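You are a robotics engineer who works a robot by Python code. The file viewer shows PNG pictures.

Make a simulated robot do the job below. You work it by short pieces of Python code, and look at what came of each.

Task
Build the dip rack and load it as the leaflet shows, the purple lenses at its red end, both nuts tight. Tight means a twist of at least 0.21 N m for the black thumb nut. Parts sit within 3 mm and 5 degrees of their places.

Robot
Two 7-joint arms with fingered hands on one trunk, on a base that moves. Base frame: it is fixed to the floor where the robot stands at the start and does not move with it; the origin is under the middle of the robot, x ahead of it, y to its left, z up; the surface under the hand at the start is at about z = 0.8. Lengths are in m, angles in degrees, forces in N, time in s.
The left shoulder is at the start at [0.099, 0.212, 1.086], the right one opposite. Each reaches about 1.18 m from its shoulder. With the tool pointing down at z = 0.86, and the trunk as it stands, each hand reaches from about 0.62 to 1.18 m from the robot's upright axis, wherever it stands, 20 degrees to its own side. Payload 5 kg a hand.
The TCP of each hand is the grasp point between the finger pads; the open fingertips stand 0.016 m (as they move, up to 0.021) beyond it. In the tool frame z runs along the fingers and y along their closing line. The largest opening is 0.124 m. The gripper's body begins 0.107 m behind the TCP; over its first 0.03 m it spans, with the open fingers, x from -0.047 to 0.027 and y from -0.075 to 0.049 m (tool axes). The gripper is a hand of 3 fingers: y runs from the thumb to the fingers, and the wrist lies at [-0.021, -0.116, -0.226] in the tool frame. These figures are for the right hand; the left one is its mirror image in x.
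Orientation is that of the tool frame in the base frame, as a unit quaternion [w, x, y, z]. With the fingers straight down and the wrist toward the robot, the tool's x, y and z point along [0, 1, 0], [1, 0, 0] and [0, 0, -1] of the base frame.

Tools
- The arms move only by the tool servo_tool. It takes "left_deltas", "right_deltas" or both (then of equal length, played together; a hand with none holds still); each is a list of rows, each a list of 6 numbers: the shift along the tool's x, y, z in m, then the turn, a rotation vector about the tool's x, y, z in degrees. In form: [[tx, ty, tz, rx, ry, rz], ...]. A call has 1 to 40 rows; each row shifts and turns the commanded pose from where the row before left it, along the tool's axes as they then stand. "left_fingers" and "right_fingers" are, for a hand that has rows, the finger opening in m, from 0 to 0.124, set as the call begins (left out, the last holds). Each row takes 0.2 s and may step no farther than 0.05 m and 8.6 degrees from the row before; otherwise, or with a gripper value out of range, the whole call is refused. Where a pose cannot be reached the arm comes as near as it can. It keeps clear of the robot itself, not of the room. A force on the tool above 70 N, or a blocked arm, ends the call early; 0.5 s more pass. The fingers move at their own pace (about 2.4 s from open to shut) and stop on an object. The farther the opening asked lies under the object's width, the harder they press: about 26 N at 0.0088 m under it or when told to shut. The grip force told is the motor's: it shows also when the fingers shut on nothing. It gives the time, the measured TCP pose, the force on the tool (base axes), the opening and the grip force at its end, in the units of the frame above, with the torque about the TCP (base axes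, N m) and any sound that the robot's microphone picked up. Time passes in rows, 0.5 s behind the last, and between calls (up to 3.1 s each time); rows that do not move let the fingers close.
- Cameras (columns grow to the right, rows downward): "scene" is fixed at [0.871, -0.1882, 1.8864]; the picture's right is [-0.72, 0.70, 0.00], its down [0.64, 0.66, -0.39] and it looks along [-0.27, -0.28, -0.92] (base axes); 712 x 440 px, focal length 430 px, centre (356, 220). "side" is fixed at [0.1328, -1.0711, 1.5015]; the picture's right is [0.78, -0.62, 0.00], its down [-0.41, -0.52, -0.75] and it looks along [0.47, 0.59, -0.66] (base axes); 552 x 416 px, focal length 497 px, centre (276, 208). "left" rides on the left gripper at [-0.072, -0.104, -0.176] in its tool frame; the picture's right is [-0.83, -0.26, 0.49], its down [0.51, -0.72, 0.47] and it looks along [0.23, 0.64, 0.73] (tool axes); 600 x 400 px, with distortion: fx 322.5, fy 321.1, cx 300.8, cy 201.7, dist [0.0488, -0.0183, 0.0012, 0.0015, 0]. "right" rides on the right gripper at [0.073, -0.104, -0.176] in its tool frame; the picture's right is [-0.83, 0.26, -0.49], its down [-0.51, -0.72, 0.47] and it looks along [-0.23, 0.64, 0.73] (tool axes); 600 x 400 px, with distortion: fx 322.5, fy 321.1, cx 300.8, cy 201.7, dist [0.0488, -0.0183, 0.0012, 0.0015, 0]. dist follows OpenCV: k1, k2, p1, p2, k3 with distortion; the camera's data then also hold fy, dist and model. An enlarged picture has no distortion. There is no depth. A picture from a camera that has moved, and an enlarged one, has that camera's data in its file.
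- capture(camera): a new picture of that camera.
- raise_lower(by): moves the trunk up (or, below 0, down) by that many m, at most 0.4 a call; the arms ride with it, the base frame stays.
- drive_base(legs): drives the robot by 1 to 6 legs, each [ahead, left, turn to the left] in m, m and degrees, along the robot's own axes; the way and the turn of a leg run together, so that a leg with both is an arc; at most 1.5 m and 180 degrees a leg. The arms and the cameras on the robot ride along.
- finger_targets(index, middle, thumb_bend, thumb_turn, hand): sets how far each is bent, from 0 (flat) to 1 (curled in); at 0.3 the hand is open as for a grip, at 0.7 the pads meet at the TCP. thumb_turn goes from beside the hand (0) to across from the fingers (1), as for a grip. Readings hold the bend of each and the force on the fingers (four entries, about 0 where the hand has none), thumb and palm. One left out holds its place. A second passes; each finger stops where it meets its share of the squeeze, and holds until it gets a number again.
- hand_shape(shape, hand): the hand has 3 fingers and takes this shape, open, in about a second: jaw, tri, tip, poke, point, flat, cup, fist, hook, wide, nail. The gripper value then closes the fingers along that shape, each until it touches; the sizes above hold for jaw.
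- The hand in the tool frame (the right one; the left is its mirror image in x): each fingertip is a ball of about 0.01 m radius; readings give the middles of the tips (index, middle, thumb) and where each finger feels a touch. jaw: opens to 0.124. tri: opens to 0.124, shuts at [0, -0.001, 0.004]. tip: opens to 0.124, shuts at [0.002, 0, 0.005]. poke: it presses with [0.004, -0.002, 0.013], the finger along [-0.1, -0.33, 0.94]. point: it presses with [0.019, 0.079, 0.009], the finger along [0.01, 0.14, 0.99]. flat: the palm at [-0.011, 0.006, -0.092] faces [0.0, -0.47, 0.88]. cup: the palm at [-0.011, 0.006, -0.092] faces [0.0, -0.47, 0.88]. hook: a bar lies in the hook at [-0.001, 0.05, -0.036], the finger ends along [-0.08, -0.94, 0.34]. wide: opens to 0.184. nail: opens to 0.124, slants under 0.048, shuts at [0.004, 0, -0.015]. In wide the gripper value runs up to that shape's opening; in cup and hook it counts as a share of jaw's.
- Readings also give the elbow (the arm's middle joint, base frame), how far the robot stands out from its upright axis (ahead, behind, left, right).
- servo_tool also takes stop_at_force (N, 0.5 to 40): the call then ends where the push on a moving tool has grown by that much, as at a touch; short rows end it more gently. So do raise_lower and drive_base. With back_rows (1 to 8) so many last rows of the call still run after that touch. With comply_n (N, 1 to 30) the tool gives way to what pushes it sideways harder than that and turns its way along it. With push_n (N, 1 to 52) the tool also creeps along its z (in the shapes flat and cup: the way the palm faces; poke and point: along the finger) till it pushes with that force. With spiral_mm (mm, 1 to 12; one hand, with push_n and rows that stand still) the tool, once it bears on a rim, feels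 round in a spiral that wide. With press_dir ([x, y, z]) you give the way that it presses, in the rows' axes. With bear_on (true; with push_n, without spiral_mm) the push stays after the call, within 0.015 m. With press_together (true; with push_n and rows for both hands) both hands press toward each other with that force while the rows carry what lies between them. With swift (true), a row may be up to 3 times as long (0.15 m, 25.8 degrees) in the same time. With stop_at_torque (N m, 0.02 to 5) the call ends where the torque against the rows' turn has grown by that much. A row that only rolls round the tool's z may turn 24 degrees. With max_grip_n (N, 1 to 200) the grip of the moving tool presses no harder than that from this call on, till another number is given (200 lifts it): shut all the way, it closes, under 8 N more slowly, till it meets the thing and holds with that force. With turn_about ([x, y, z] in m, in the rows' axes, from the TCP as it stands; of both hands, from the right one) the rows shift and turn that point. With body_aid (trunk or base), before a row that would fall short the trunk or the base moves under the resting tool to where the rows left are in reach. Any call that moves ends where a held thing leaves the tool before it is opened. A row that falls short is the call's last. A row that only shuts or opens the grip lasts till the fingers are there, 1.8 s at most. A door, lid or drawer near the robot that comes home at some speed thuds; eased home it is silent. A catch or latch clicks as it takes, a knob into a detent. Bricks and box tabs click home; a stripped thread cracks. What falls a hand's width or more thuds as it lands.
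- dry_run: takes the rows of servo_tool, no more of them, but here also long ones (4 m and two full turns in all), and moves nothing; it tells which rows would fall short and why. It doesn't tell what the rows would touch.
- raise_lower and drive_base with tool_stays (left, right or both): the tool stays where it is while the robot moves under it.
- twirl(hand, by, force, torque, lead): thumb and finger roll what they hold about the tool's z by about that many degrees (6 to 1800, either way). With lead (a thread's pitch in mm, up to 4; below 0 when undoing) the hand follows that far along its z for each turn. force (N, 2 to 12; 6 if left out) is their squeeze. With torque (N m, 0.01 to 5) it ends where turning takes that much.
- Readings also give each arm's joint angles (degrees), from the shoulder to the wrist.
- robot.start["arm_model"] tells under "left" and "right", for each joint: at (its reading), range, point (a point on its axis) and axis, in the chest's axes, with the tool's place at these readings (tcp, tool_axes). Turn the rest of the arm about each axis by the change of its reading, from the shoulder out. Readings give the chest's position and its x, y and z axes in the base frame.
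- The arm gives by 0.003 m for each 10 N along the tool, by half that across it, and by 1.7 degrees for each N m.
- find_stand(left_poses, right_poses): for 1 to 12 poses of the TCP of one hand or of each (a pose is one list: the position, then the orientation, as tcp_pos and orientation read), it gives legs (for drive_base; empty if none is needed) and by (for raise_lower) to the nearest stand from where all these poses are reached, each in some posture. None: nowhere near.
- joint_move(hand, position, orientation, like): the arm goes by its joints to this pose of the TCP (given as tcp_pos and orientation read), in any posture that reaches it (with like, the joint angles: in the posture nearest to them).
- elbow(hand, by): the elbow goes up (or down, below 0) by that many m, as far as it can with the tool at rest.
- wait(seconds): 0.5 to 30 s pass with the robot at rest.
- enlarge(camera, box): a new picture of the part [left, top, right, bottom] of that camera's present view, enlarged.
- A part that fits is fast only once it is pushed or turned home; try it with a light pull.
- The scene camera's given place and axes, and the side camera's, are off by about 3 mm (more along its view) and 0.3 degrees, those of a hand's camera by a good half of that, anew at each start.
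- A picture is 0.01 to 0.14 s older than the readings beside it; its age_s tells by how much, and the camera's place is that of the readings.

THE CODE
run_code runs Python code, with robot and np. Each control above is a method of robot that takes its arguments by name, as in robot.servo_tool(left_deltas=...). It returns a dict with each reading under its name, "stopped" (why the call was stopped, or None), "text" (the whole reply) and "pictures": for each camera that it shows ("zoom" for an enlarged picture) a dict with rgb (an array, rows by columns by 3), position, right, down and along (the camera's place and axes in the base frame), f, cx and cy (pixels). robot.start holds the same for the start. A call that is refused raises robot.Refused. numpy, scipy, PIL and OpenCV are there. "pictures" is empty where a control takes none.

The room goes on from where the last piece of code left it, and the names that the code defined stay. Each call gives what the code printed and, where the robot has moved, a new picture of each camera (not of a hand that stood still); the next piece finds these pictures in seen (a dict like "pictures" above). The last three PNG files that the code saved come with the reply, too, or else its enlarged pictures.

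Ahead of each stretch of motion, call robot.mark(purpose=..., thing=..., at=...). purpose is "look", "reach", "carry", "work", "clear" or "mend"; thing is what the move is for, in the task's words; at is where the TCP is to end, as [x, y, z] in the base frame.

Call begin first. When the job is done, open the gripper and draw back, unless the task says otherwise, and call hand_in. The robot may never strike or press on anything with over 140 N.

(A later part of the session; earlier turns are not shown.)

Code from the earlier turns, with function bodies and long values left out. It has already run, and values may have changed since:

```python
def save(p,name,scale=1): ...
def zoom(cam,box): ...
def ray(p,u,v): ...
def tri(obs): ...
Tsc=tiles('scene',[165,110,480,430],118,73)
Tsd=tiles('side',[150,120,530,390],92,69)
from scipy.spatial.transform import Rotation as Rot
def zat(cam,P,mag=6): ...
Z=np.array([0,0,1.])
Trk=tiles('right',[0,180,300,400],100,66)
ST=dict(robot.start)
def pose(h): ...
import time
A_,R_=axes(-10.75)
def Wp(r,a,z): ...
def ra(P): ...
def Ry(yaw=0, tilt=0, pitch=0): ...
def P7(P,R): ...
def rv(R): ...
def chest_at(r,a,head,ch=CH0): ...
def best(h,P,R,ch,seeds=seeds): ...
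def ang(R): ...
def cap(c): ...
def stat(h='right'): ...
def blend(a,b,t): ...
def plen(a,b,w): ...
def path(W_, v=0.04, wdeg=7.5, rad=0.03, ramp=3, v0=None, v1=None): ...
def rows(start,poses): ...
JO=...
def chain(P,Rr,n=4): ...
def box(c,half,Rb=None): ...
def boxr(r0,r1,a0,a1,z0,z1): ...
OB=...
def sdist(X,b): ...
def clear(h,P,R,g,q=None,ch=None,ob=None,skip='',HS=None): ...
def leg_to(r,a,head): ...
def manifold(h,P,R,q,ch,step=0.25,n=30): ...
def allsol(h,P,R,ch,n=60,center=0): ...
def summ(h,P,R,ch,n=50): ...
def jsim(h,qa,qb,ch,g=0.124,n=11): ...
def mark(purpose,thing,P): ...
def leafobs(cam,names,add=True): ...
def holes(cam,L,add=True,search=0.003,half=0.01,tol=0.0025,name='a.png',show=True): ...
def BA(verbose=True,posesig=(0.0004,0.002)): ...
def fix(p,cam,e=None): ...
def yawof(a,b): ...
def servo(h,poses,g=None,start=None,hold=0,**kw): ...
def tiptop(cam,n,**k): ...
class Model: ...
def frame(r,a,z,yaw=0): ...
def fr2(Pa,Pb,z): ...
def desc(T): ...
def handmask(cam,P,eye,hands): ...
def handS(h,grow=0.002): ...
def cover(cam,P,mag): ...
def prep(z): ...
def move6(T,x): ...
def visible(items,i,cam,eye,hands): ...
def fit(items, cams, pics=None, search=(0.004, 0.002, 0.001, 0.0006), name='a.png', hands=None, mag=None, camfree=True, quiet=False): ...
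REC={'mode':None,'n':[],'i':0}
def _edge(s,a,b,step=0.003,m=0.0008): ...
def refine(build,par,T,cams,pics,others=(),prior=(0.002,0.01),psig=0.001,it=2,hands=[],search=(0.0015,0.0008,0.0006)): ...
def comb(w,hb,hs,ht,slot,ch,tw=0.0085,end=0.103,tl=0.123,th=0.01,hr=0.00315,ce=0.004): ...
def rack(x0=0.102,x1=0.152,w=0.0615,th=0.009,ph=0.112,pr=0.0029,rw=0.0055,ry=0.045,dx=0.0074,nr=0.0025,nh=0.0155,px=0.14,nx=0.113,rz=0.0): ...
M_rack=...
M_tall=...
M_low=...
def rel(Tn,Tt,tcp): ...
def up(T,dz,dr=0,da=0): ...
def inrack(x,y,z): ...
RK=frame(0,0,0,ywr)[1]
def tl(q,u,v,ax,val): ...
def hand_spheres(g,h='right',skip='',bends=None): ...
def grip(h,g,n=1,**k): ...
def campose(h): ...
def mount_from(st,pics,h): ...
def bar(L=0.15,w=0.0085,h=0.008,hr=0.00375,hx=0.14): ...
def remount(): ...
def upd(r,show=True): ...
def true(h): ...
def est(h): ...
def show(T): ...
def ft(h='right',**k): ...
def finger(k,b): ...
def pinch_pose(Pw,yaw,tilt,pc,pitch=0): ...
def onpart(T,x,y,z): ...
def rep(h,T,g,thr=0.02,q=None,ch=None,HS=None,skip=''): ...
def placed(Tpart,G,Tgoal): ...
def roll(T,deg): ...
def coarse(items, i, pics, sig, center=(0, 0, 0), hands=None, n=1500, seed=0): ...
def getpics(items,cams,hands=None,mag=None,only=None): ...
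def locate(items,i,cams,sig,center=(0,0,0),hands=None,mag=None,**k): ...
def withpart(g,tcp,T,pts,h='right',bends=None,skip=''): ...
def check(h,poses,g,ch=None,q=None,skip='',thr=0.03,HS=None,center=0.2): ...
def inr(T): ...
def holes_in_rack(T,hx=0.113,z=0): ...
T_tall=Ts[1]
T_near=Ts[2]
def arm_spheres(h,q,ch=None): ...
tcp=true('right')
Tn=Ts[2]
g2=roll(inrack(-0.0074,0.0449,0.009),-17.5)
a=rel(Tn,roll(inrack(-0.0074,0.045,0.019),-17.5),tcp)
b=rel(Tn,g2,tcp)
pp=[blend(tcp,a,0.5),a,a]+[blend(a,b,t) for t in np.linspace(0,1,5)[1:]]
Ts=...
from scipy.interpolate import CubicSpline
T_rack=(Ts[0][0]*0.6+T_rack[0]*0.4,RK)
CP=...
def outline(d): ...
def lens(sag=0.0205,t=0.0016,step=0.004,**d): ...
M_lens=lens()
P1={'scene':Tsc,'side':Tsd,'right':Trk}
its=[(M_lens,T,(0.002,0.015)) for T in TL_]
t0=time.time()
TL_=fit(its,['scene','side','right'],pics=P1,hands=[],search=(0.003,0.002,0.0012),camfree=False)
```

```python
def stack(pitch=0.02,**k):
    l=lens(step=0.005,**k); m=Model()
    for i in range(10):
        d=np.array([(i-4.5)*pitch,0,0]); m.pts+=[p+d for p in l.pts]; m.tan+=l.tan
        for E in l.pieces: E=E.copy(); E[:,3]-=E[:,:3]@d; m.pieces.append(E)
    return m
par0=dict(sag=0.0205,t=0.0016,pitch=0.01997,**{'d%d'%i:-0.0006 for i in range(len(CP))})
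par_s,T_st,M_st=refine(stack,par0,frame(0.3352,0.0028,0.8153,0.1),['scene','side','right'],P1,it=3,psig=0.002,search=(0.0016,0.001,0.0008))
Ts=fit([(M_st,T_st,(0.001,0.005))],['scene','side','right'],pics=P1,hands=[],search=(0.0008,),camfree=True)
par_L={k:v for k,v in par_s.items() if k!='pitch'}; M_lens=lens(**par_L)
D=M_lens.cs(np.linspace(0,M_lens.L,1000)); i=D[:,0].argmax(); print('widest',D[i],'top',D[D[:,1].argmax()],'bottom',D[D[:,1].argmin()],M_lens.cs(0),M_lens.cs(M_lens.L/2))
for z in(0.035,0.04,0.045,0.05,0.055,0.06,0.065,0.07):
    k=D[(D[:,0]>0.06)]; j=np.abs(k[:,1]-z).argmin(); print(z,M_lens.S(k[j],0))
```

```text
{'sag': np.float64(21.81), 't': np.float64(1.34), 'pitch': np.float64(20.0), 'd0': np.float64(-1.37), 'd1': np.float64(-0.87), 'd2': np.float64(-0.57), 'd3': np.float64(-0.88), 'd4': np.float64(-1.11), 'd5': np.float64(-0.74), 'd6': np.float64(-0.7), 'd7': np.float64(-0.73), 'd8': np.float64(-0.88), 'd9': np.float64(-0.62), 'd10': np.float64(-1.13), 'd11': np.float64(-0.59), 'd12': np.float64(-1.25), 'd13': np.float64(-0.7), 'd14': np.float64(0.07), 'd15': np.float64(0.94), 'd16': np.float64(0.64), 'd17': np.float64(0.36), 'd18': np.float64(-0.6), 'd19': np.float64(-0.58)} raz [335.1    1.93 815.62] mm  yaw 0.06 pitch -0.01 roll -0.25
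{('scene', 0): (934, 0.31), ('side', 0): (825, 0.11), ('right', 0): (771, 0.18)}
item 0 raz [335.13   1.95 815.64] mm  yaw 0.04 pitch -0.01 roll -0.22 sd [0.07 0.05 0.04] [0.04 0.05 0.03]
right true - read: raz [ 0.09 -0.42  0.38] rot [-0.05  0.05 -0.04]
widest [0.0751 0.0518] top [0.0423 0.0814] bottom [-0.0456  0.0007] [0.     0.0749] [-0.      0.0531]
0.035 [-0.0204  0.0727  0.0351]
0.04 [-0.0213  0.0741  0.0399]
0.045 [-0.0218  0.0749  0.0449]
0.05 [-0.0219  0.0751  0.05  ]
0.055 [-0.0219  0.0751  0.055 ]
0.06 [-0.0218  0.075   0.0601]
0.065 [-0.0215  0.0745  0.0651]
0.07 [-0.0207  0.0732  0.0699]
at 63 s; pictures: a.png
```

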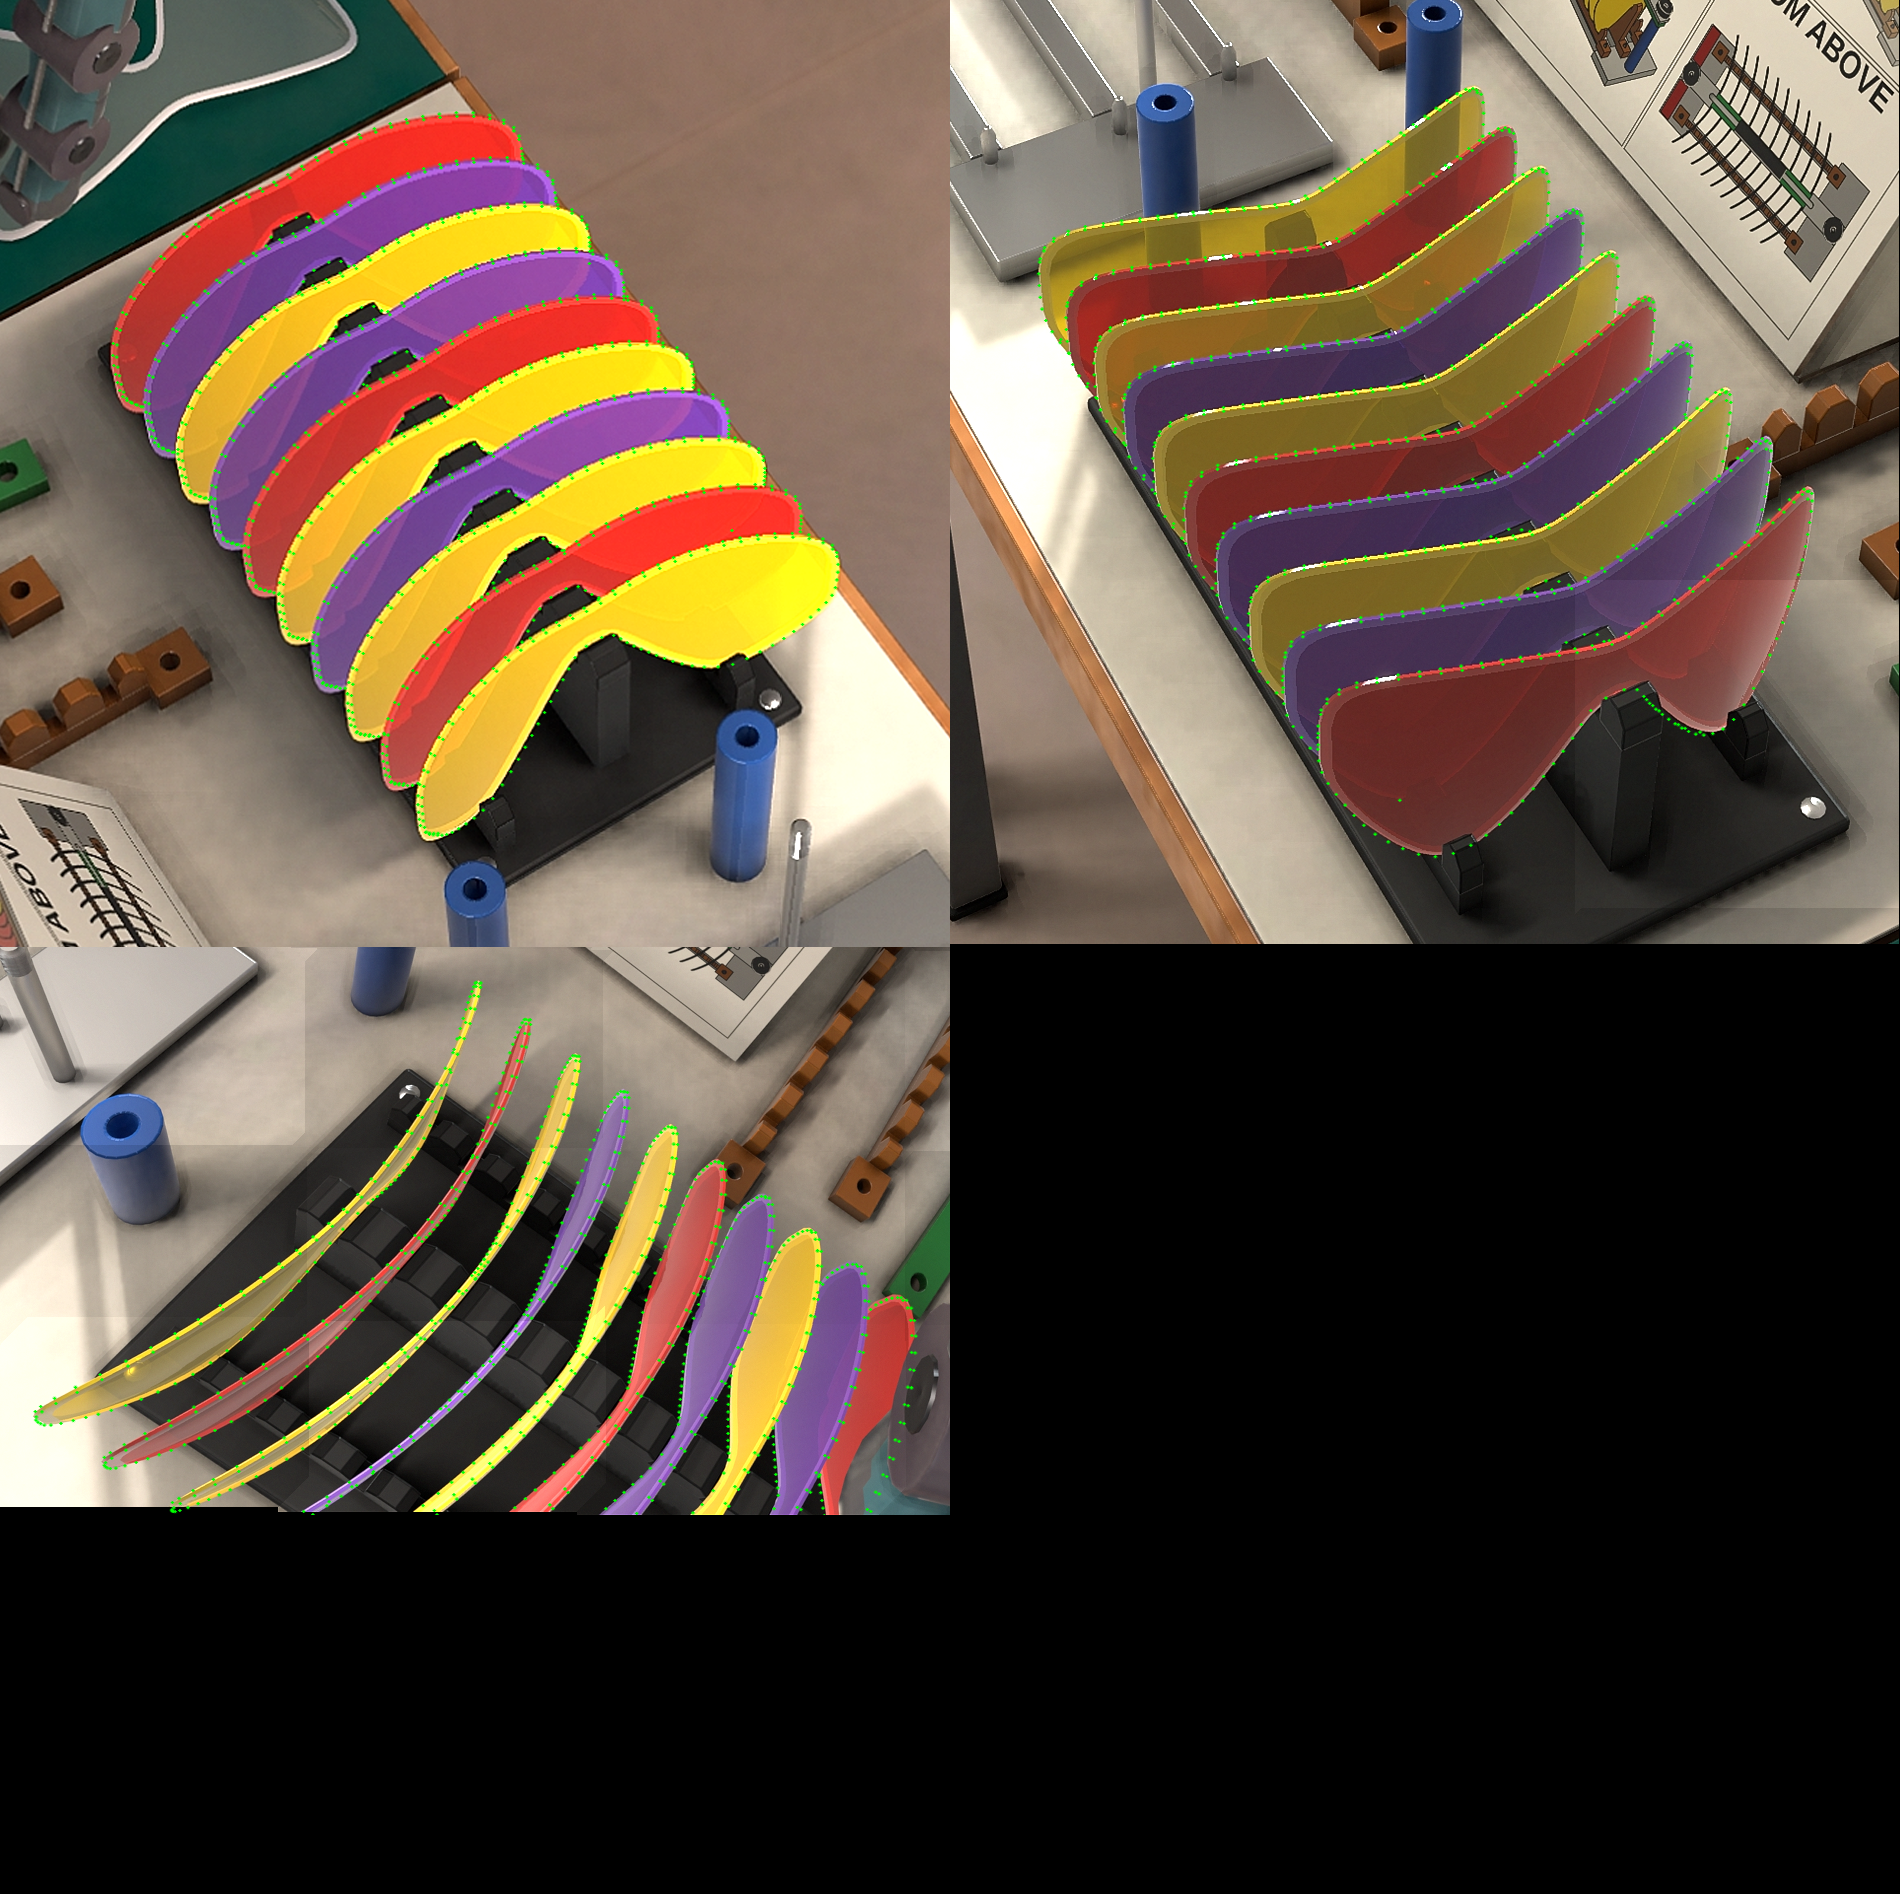

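```python
T_st=Ts[0]; TL_=[frame(0.24513+0.02*i,0.00195+0.00007*(i-4.5)*0,0.8156,0.05) for i in range(10)]
OB['far']=boxr(-0.111,0.096,0.041,0.049,0.81,0.8355)
tcp=est('right'); A1=(Wp(0.0,0.05,0.935),Ry(0,8))
pp=path([tcp,up(tcp,0.035,0,0.001),A1],v=0.025,rad=0.015,v1=1); check('right',pp,0.013,center=0)
mark('clear','second low comb',A1[0]); r=servo('right',pp,start=tcp)
tcp=est('right'); HL=(Wp(0.230,0.002,0.935),Ry(0,0))
pp=path([tcp,(Wp(0.06,0.02,0.97),Ry(0,4)),(Wp(0.19,0.002,0.965),Ry(0,0)),HL],v=0.03,rad=0.04,v0=1); check('right',pp,np.linspace(0.02,0.124,len(pp)),center=0)
mark('reach','yellow lens',HL[0]); r=servo('right',pp,g=0.124,start=tcp); stat(); print(ra(ST['right_elbow']))
r=ft(index=0.14,middle=0.02,thumb_bend=0.14); stat()
Ts=fit([(M_rack,T_rack,(0.0007,0.004)),(M_tall,T_tall,(0.0007,0.004)),(M_low,roll(inrack(-0.0076,0.0446,0.0),-1),(0.002,0.1)),(M_low,T_near,(0.0007,0.004))],['scene','right'],search=(0.002,0.0012,0.0008,0.0006)); print(inr(Ts[2]))
```

```text
6 rows; ik err 0.0000 margin (30, 5, array([140.,  24., -95., 105.,  73., -83.,  83.])) end [140.  24. -95. 105.  73. -83.  83.] {'table': (25, 'i', 0), 'tall': (7, 't', 0), 'far': (1, 't', 0)}
t 65.0 stopped: None | right joints allow a turn about the tool's z of: [130.0, -220.0]
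11 rows; ik err 0.0001 margin (17, 9, array([141.,  54., -96., 127.,  65., -79.,  76.])) end [141.  55. -97. 127.  64. -79.  76.] {'lenses': (26, 'm', 10)}
t 67.4 stopped: None | right joints allow a turn about the tool's z of: [120.0, -230.0]
right raz [0.2286 0.0022 0.9346] ang [-0.12  0.26  0.22] F [-0.8  0.1 -0.1] M [0.02, -0.01, 0.02] gap 0.1223 grip 0.0 
   q [140.4, 54.4, -96.5, 126.9, 64.2, -78.5, 76.0] bend [0.31, 0.3, 0.3, 0.97] ff [0.0, 0.0, 0.0, 0.0, 0.1, 0.1] 
   tips [[0.0094, 0.0708, 0.0046], [-0.0163, 0.072, 0.0052], [0.0, -0.0729, 0.002]] jaw
[ 0.6609 -0.2828  1.1608]
t 68.7 stopped: None | 
right raz [0.2284 0.0023 0.9349] ang [-0.12  0.26  0.22] F [-0.3  1.1 -1.2] M [0.0, -0.01, 0.03] gap 0.171 grip 0.1 
   q [140.4, 54.3, -96.5, 126.9, 64.2, -78.5, 76.0] bend [0.15, 0.12, 0.21, 0.97] ff [0.0, 0.0, 0.0, 0.0, 0.0, 0.1] 
   tips [[0.0121, 0.0985, -0.0096], [-0.0158, 0.1106, -0.0102], [-0.0006, -0.0873, -0.004]] fingers
{('scene', 0): (370, 0.32), ('scene', 1): (420, 0.16), ('scene', 2): (231, 0.16), ('scene', 3): (296, 0.16), ('right', 0): (154, 0.14), ('right', 1): (162, 0.11), ('right', 2): (131, 0.12), ('right', 3): (84, 0.17)}
item 0 raz [  0.56  -0.93 810.52] mm  yaw 0.24 pitch -0.14 roll 0.08 sd [0.1  0.07 0.3 ] [0.07 0.08 0.04]
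item 1 raz [ -0.28  -1.   810.33] mm  yaw -0.05 pitch 0.00 roll -0.02 sd [0.11 0.09 0.27] [0.08 0.09 0.04]
item 2 raz [ -7.93  43.43 809.47] mm  yaw 0.11 pitch -0.13 roll -0.72 sd [0.19 0.09 0.36] [0.16 0.46 0.05]
item 3 raz [ -7.2  -45.45 810.11] mm  yaw 0.14 pitch -0.06 roll -0.33 sd [0.14 0.08 0.35] [0.15 0.18 0.06]
right true - read: raz [0.06 0.45 0.09] rot [-0.13 -0.07 -0.07]
rack xyz [-7.84 44.14 -0.53] yaw 0.01 pitch -0.13 roll -0.72
at 69 s; pictures: scene, right, side, a.png
```

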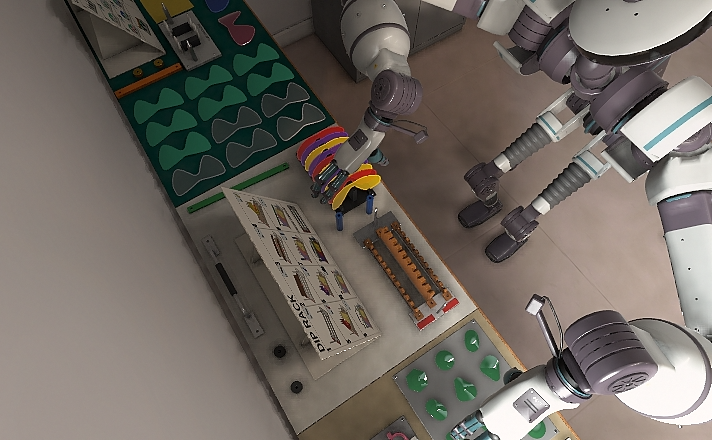

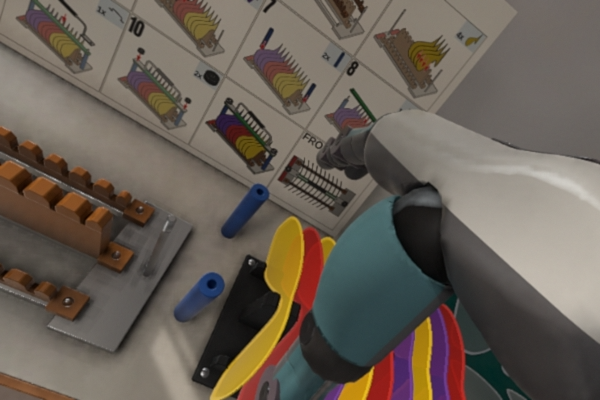

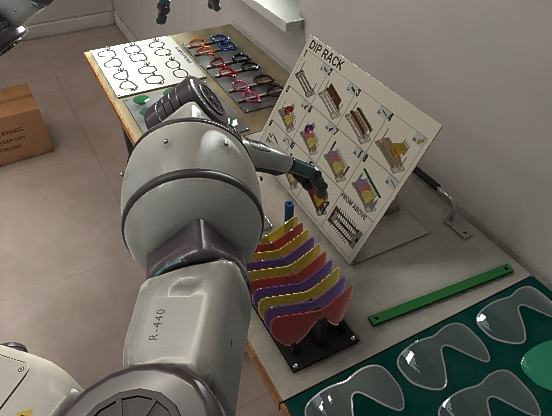

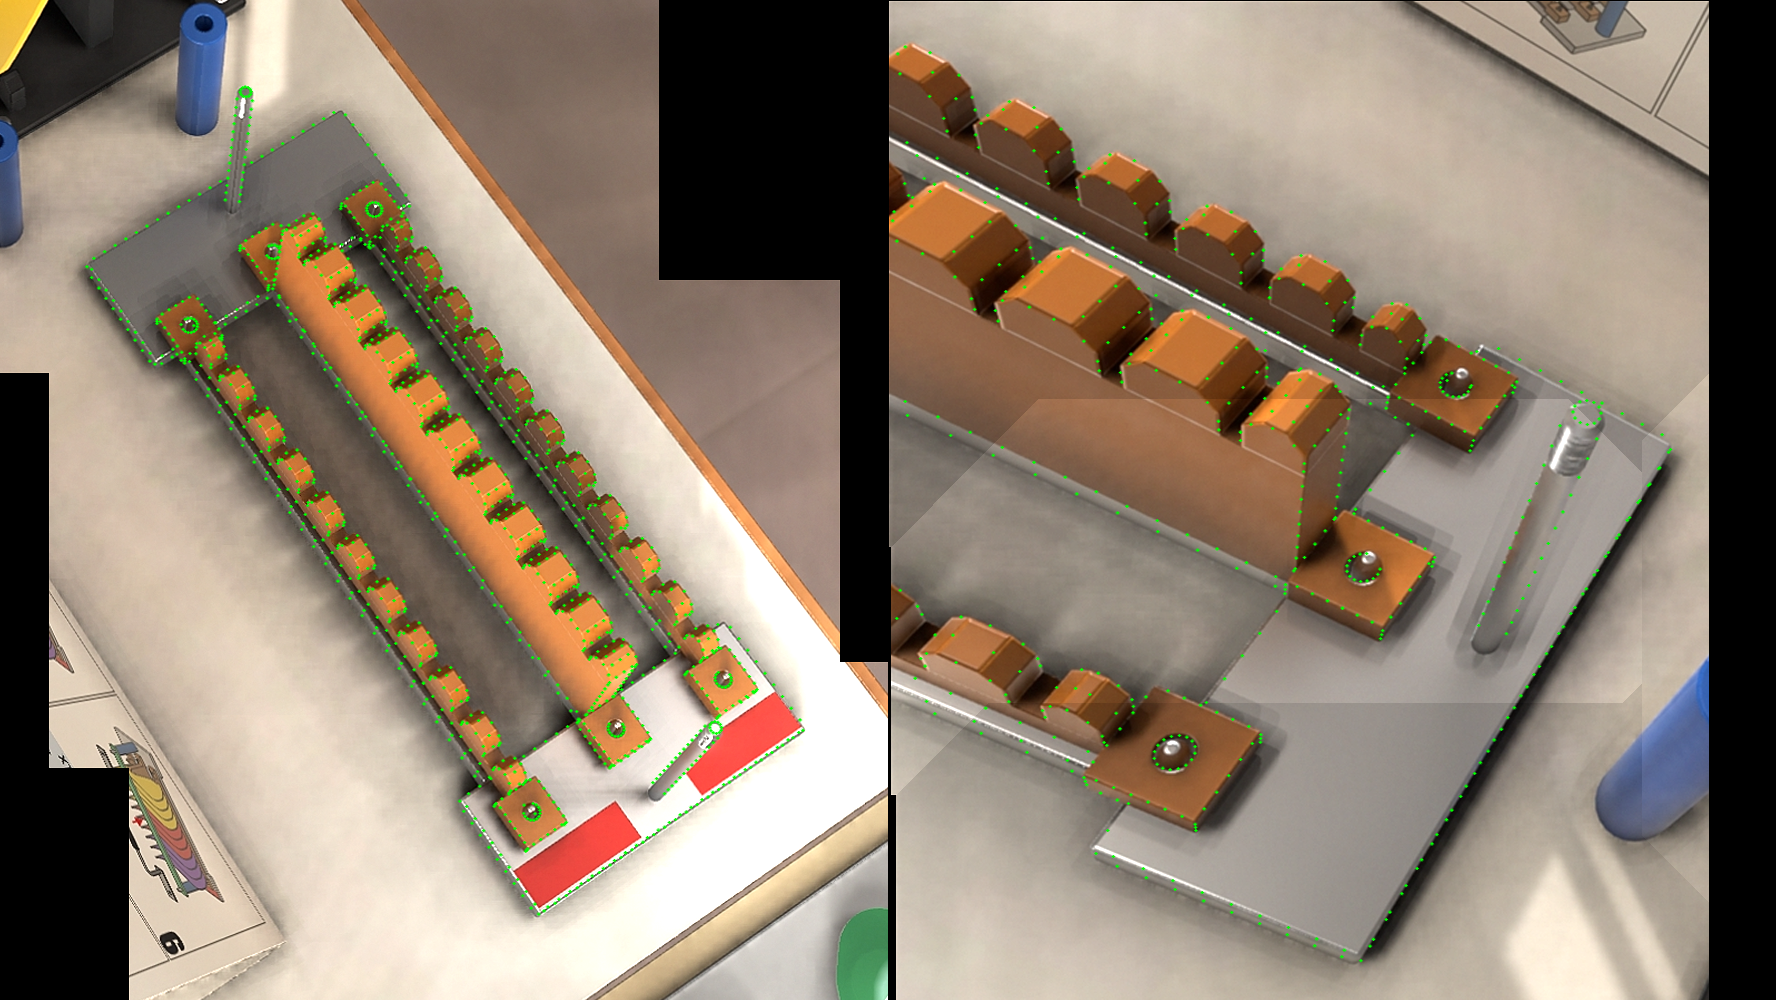

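```python
T_rack=frame(0.0002,-0.0008,0.8101,0.15); RK=T_rack[1]; T_tall=Ts[1];T_far=Ts[2];T_near=Ts[3]
p,Rm=true('right')
z1=zat('side',p+Rm@np.array([0,0.085,-0.04])); z2=zat('scene',p+Rm@np.array([0,0.02,-0.03])); z3=zoom('right',[220,100,440,400]); z3['cam']='right'
save(z1,'a.png',2);save(z2,'b.png',2);save(z3,'c.png',2)
```

```text
at 69 s; pictures: a.png, b.png, c.png
```

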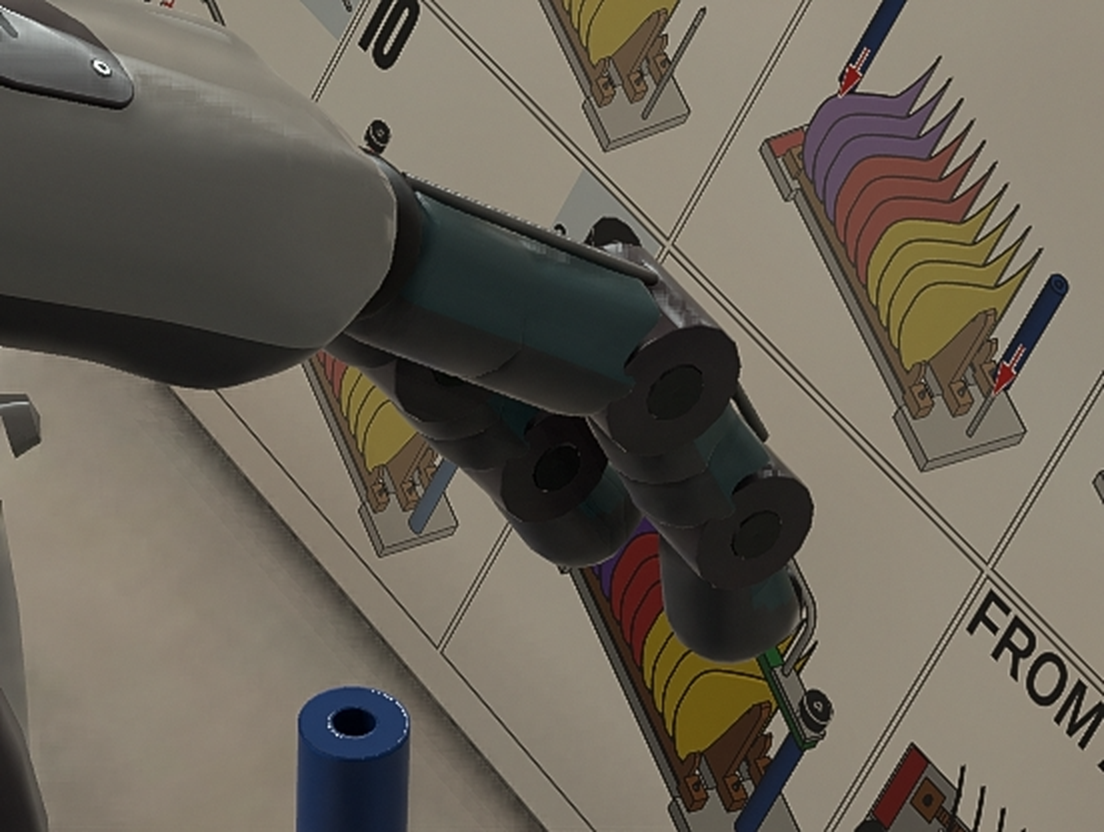

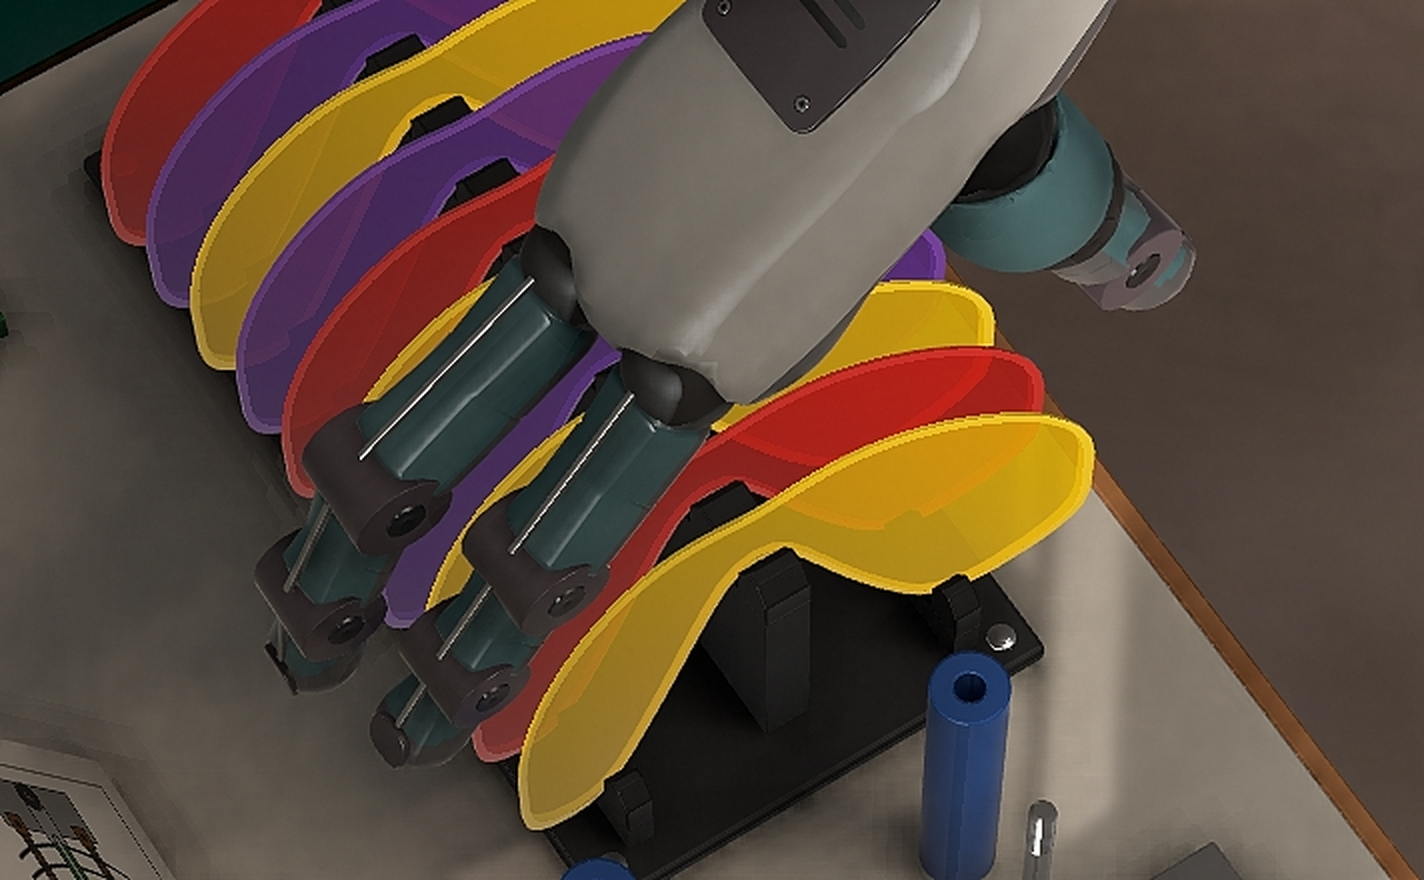

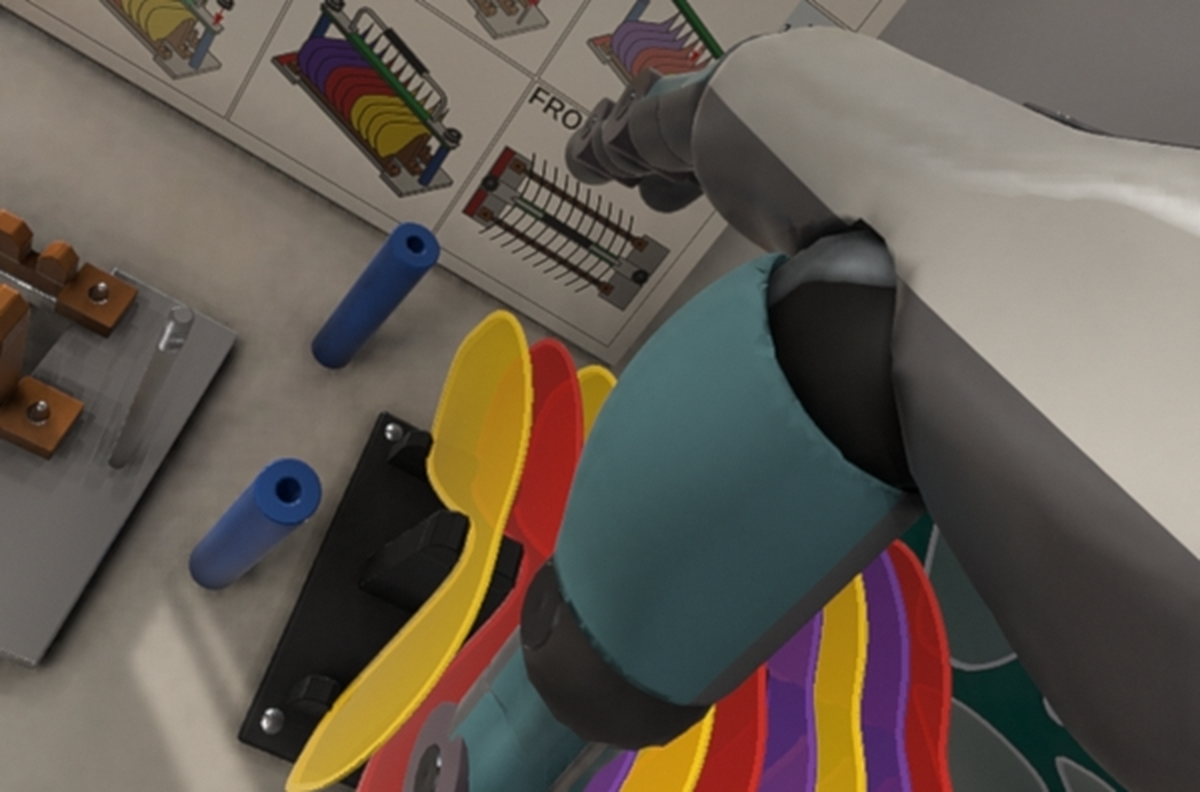

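```python
def tr_(z,u,v):
    o,d=ray(fix(z,z['cam']),u/2,v/2); return Rm.T@(o-p),Rm.T@d
for n,a,b in [('mPIP',(675,392),(405,520)),('mDIP',(757,535),(345,627)),('iDIP',(558,467),(491,696)),('iPIP',(447,370),(566,601))]:
    o1,d1=tr_(z1,*a);o2,d2=tr_(z2,*b); t=np.linalg.solve(np.array([d1[1:],-d2[1:]]).T,(o2-o1)[1:]); print(n,o1+d1*t[0],o2+d2*t[1])
X,e=tri([(fix(z2,'scene'),1143/2,270/2),(fix(z3,'right'),430/2,768/2)]); print('tIP',Rm.T@(X-p),e)
o,d=tr_(z3,540,617); print('tMCP',o+d*(0.013-o[0])/d[0])
```

```text
mPIP [-0.0258  0.0885 -0.0612] [-0.004   0.0885 -0.0612]
mDIP [-0.0258  0.1044 -0.0297] [-0.0053  0.1044 -0.0297]
iDIP [ 0.0021  0.0876 -0.0285] [ 0.0232  0.0876 -0.0285]
iPIP [ 0.004   0.0692 -0.0515] [ 0.0238  0.0692 -0.0515]
tIP [ 0.013  -0.0772 -0.0279] [0.2, 0.2]
tMCP [ 0.013  -0.0567 -0.053 ]
at 69 s; pictures: none, as the robot has not moved
```

```python
JW=dict(i=(0.14,[(.012,.037,-.095),(.014,.069,-.0515),(.0126,.0876,-.0285),(.012,.0985,-.0096)]),m=(0.02,[(-.016,.046,-.102),(-.015,.0885,-.061),(-.0155,.1044,-.0297),(-.0158,.1106,-.0102)]),t=(0.14,[(0,-.035,-.11),(0,-.055,-.058),(0,-.077,-.028),(-.0006,-.0873,-.004)]))
_finger=finger
def finger(k,b):
    if b>=0.3: return _finger(k,b)
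    b0,J=JW[k]; return np.array(JO[k])+(np.array(J)-np.array(JO[k]))*(0.3-b)/(0.3-b0)
r=ft(index=0.0,thumb_bend=0.25); stat()
z2=zat('scene',p+Rm@np.array([0,0.05,-0.03])); save(z2,'b.png',2)
print(finger('i',0))
```

```text
t 70.0 stopped: None | 
right raz [0.2283 0.0023 0.9348] ang [-0.12  0.26  0.22] F [-0.   0.6  0.3] M [-0.01, -0.02, 0.01] gap 0.1839 grip 0.0 
   q [140.4, 54.3, -96.5, 126.9, 64.2, -78.5, 76.0] bend [0.0, 0.05, 0.27, 1.0] ff [0.1, 0.0, 0.1, 0.0, 0.1, 0.1] 
   tips [[0.0164, 0.1195, -0.0298], [-0.0152, 0.1233, -0.0173], [-0.0003, -0.0764, -0.0003]] fingers
[[ 0.012   0.0379 -0.0932]
 [ 0.0171  0.0813 -0.0575]
 [ 0.0158  0.1069 -0.0413]
 [ 0.0146  0.1224 -0.0215]]
at 70 s; pictures: scene, right, side, b.png
```

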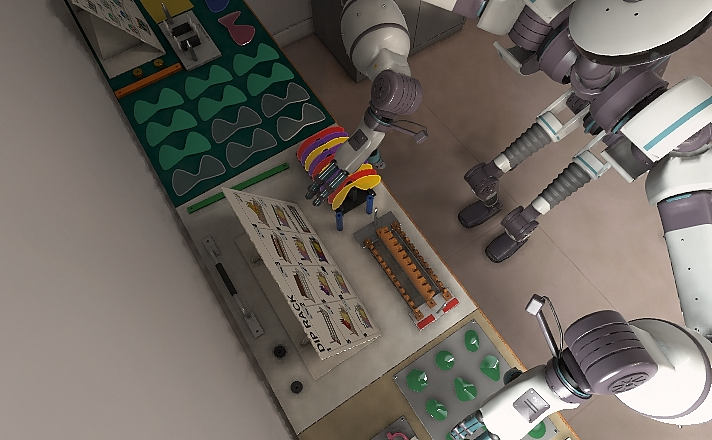

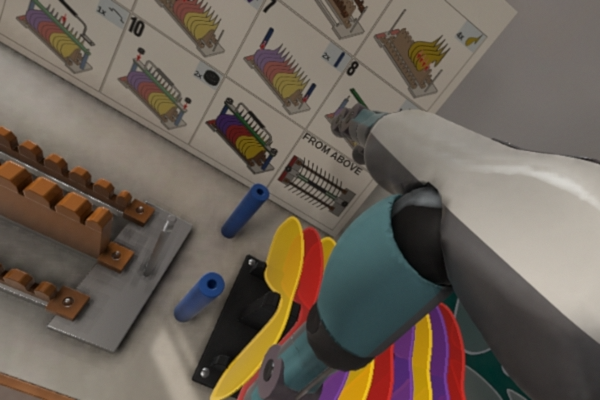

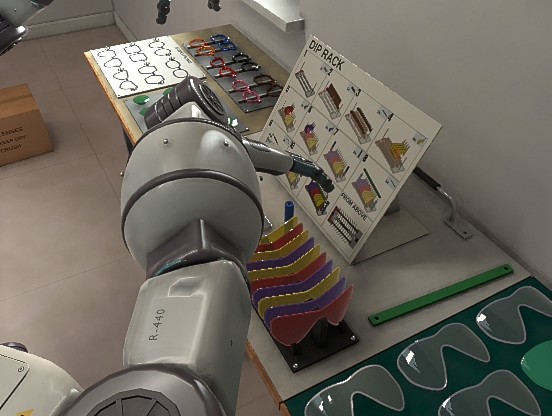

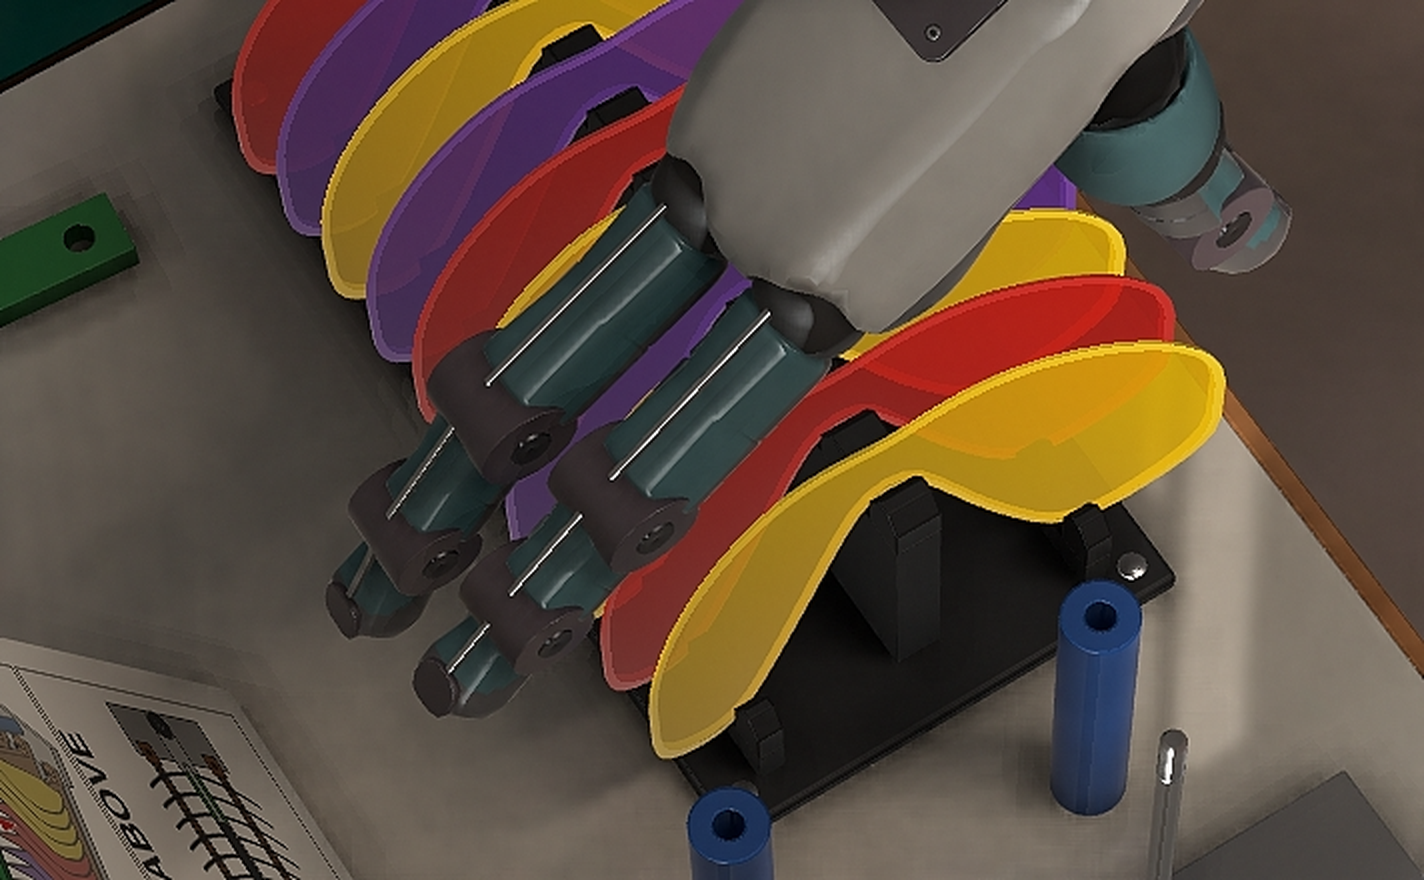

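```python
JW2=dict(i=[(.012,.037,-.095),(.017,.079,-.063),(.0165,.104,-.044),(.0164,.1195,-.0298)],m=[(-.016,.046,-.102),(-.015,.092,-.064),(-.0155,.113,-.035),(-.0152,.1233,-.0173)])
def finger(k,b):
    if b>=0.3: return _finger(k,b)
    K={'i':[(0,JW2['i']),(0.15,JW['i'][1]),(0.3,JO['i'])],'m':[(0.03,JW2['m']),(0.12,JW['m'][1]),(0.3,JO['m'])],'t':[(0.14,JW['t'][1]),(0.3,JO['t'])]}[k]
    i=0 if b<K[1][0] or len(K)==2 else 1
    return np.array(K[i][1])+(np.array(K[i+1][1])-np.array(K[i][1]))*(b-K[i][0])/(K[i+1][0]-K[i][0])
BEND={'right':None,'left':None}
def handS(h,grow=0.002):
    p,R=pose(h); S,N=hand_spheres(min(0.124,ST[h+'_finger_gap']),h,bends=BEND[h]); S=S[[n!='cam' for n in N]]; S=np.hstack([p+S[:,:3]@R.T,S[:,3:]+grow])
    S2,_=arm_spheres(h,ST[h+'_joint angles']); return h,np.vstack([S,S2])
LE=M_lens.S(M_lens.cs(np.linspace(0,M_lens.L,300)),0)
def lens_grasp(T,h=0.058,yaw=5.1,tilt=0,pitch=0,mid=(-0.0082,0.0153,-0.002)):
    R=Ry(yaw,tilt); R=Rot.from_rotvec(A_*np.radians(pitch)).as_matrix()@R
    R=(T[1]@np.stack([R_,A_,Z],1).T)@R
    return onpart(T,-0.0213,0,h)-R@np.array(mid),R
def lensclear(G,bends,Ls):
    S,N=hand_spheres(0.1,'right',bends=bends); S2=[];N2=[]
    X=G[0]+S[:,:3]@G[1].T; out={}
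    for j,T in Ls.items():
        E=T[0]+LE@T[1].T; d=np.linalg.norm(X[:,None]-E[None],axis=2)-S[:,3:]
        for k in set(N):
            m=np.array(N)==k; dd=d[m]; i=np.unravel_index(dd.argmin(),dd.shape)
            if dd[i]<0.012: out[(j,k)]=(round(dd[i]*1000,1),round(LE[i[1],2]*1000))
    return out
PRE=dict(i=0,m=0.11,t=0.25); CL=dict(i=0,m=0.165,t=0.31)
lo=OB.pop('lenses')
for h,tl_,pt in[(0.058,0,0),(0.061,0,0),(0.061,2,0)]:
    G=lens_grasp(TL_[0],h,tilt=tl_,pitch=pt); rep('right',G,0.1,HS=hand_spheres(0.1,bends=PRE),thr=0.03)
    G=lens_grasp(TL_[2],h,tilt=tl_,pitch=pt); print('   pre',lensclear(G,PRE,{j:TL_[j] for j in range(5)}),'\n   shut',lensclear(G,CL,{j:TL_[j] for j in range(5)}))
OB['lenses']=lo
```

```text
raz [217.  -14.  871.6] ang [5.15 0.   0.  ] ik 0.0000 m14 {'S1': (np.float64(10.5), 'i')}
   pre {(1, 't'): (np.float64(9.6), 75), (2, 'm'): (np.float64(11.0), 69), (2, 't'): (np.float64(1.3), 69)} 
   shut {(1, 'm'): (np.float64(11.9), 74), (1, 't'): (np.float64(5.9), 76), (2, 'm'): (np.float64(0.9), 65), (2, 't'): (np.float64(-4.0), 69), (3, 't'): (np.float64(10.5), 65)}
raz [217.  -14.  874.6] ang [5.15 0.   0.  ] ik 0.0000 m14 {'S1': (np.float64(12.8), 'i')}
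   pre {(1, 't'): (np.float64(10.5), 76), (2, 't'): (np.float64(2.6), 71)} 
   shut {(1, 't'): (np.float64(6.7), 77), (2, 'm'): (np.float64(1.4), 63), (2, 't'): (np.float64(-2.9), 68), (3, 't'): (np.float64(10.9), 66)}
raz [217.  -14.1 875.1] ang [ 5.15  2.   -0.  ] ik 0.0000 m15 {'S1': (np.float64(10.6), 'i')}
   pre {(1, 't'): (np.float64(11.0), 76), (2, 'm'): (np.float64(11.5), 69), (2, 't'): (np.float64(3.4), 69)} 
   shut {(1, 't'): (np.float64(7.1), 77), (2, 'm'): (np.float64(1.1), 65), (2, 't'): (np.float64(-2.3), 69), (3, 't'): (np.float64(11.4), 68)}
at 70 s; pictures: none, as the robot has not moved
```

```python
MID=(-0.0084,0.018,-0.002)
G=lens_grasp(TL_[0],0.061,tilt=1,mid=MID); tcp=blend(true('right'),est('right'),0.3); print(lensclear(G,PRE,{j:TL_[j] for j in range(3)}))
pp=path([tcp,up(G,0.04),G],v=0.016,rad=0.012,ramp=2)
mark('reach','yellow lens',G[0])
r=servo('right',pp,start=tcp,stop_at_force=4,max_grip_n=7); stat()
r=ft(middle=0.11); stat(); BEND['right']=dict(PRE)
its=[(M_lens,TL_[0],(0.001,0.01)),(M_lens,TL_[1],None),(M_lens,TL_[2],None),(M_rack,T_rack,None),(M_tall,T_tall,None)]
Ts=fit(its,['right','scene'],search=(0.002,0.001,0.0008)); print(show(true('right')),show(G))
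```

```text
{(0, 'm'): (np.float64(9.4), 71), (0, 't'): (np.float64(5.4), 71)}
t 73.2 stopped: None | right joints allow a turn about the tool's z of: [100.0, -230.0]
right raz [ 0.2186 -0.0162  0.8746] ang [ 5.32  0.72 -0.12] F [-0.1 -0.5  0.7] M [0.03, 0.02, -0.03] gap 0.1845 grip 0.1 
   q [135.3, 54.9, -99.0, 129.7, 58.1, -74.1, 75.2] bend [0.0, 0.02, 0.29, 0.99] ff [0.0, 0.0, 0.0, 0.0, 0.0, 0.0] 
   tips [[0.0164, 0.1195, -0.0298], [-0.015, 0.1273, -0.0201], [0.001, -0.0782, -0.0004]] fingers
t 74.5 stopped: None | 
right raz [ 0.2186 -0.0162  0.8746] ang [ 5.32  0.72 -0.12] F [0.7 0.2 0.8] M [0.02, 0.04, -0.02] gap 0.1844 grip 0.0 
   q [135.3, 54.9, -99.0, 129.7, 58.1, -74.1, 75.2] bend [0.0, 0.1, 0.28, 0.97] ff [0.1, 0.0, 0.0, 0.1, 0.1, 0.0] 
   tips [[0.0164, 0.1195, -0.0298], [-0.0147, 0.1141, -0.0089], [0.001, -0.0782, -0.0004]] fingers
{('right', 0): (67, 0.3), ('right', 2): (8, 0.08), ('right', 3): (185, 0.14), ('right', 4): (228, 0.15), ('scene', 0): (37, 0.36), ('scene', 2): (41, 0.33), ('scene', 3): (423, 0.35), ('scene', 4): (430, 0.16)}
item 0 raz [244.69   2.18 815.54] mm  yaw 0.15 pitch -0.30 roll -0.31 sd [0.24 0.21 0.34] [0.22 0.38 0.16]
right true - read: raz [-0.65 -0.19  0.13] rot [-0.08 -0.    0.03]
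raz [217.4 -16.1 873.8] ang [ 5.36  0.83 -0.08] raz [217.1 -16.8 874.9] ang [5.15 1.   0.  ]
at 74 s; pictures: scene, right, side, a.png
```

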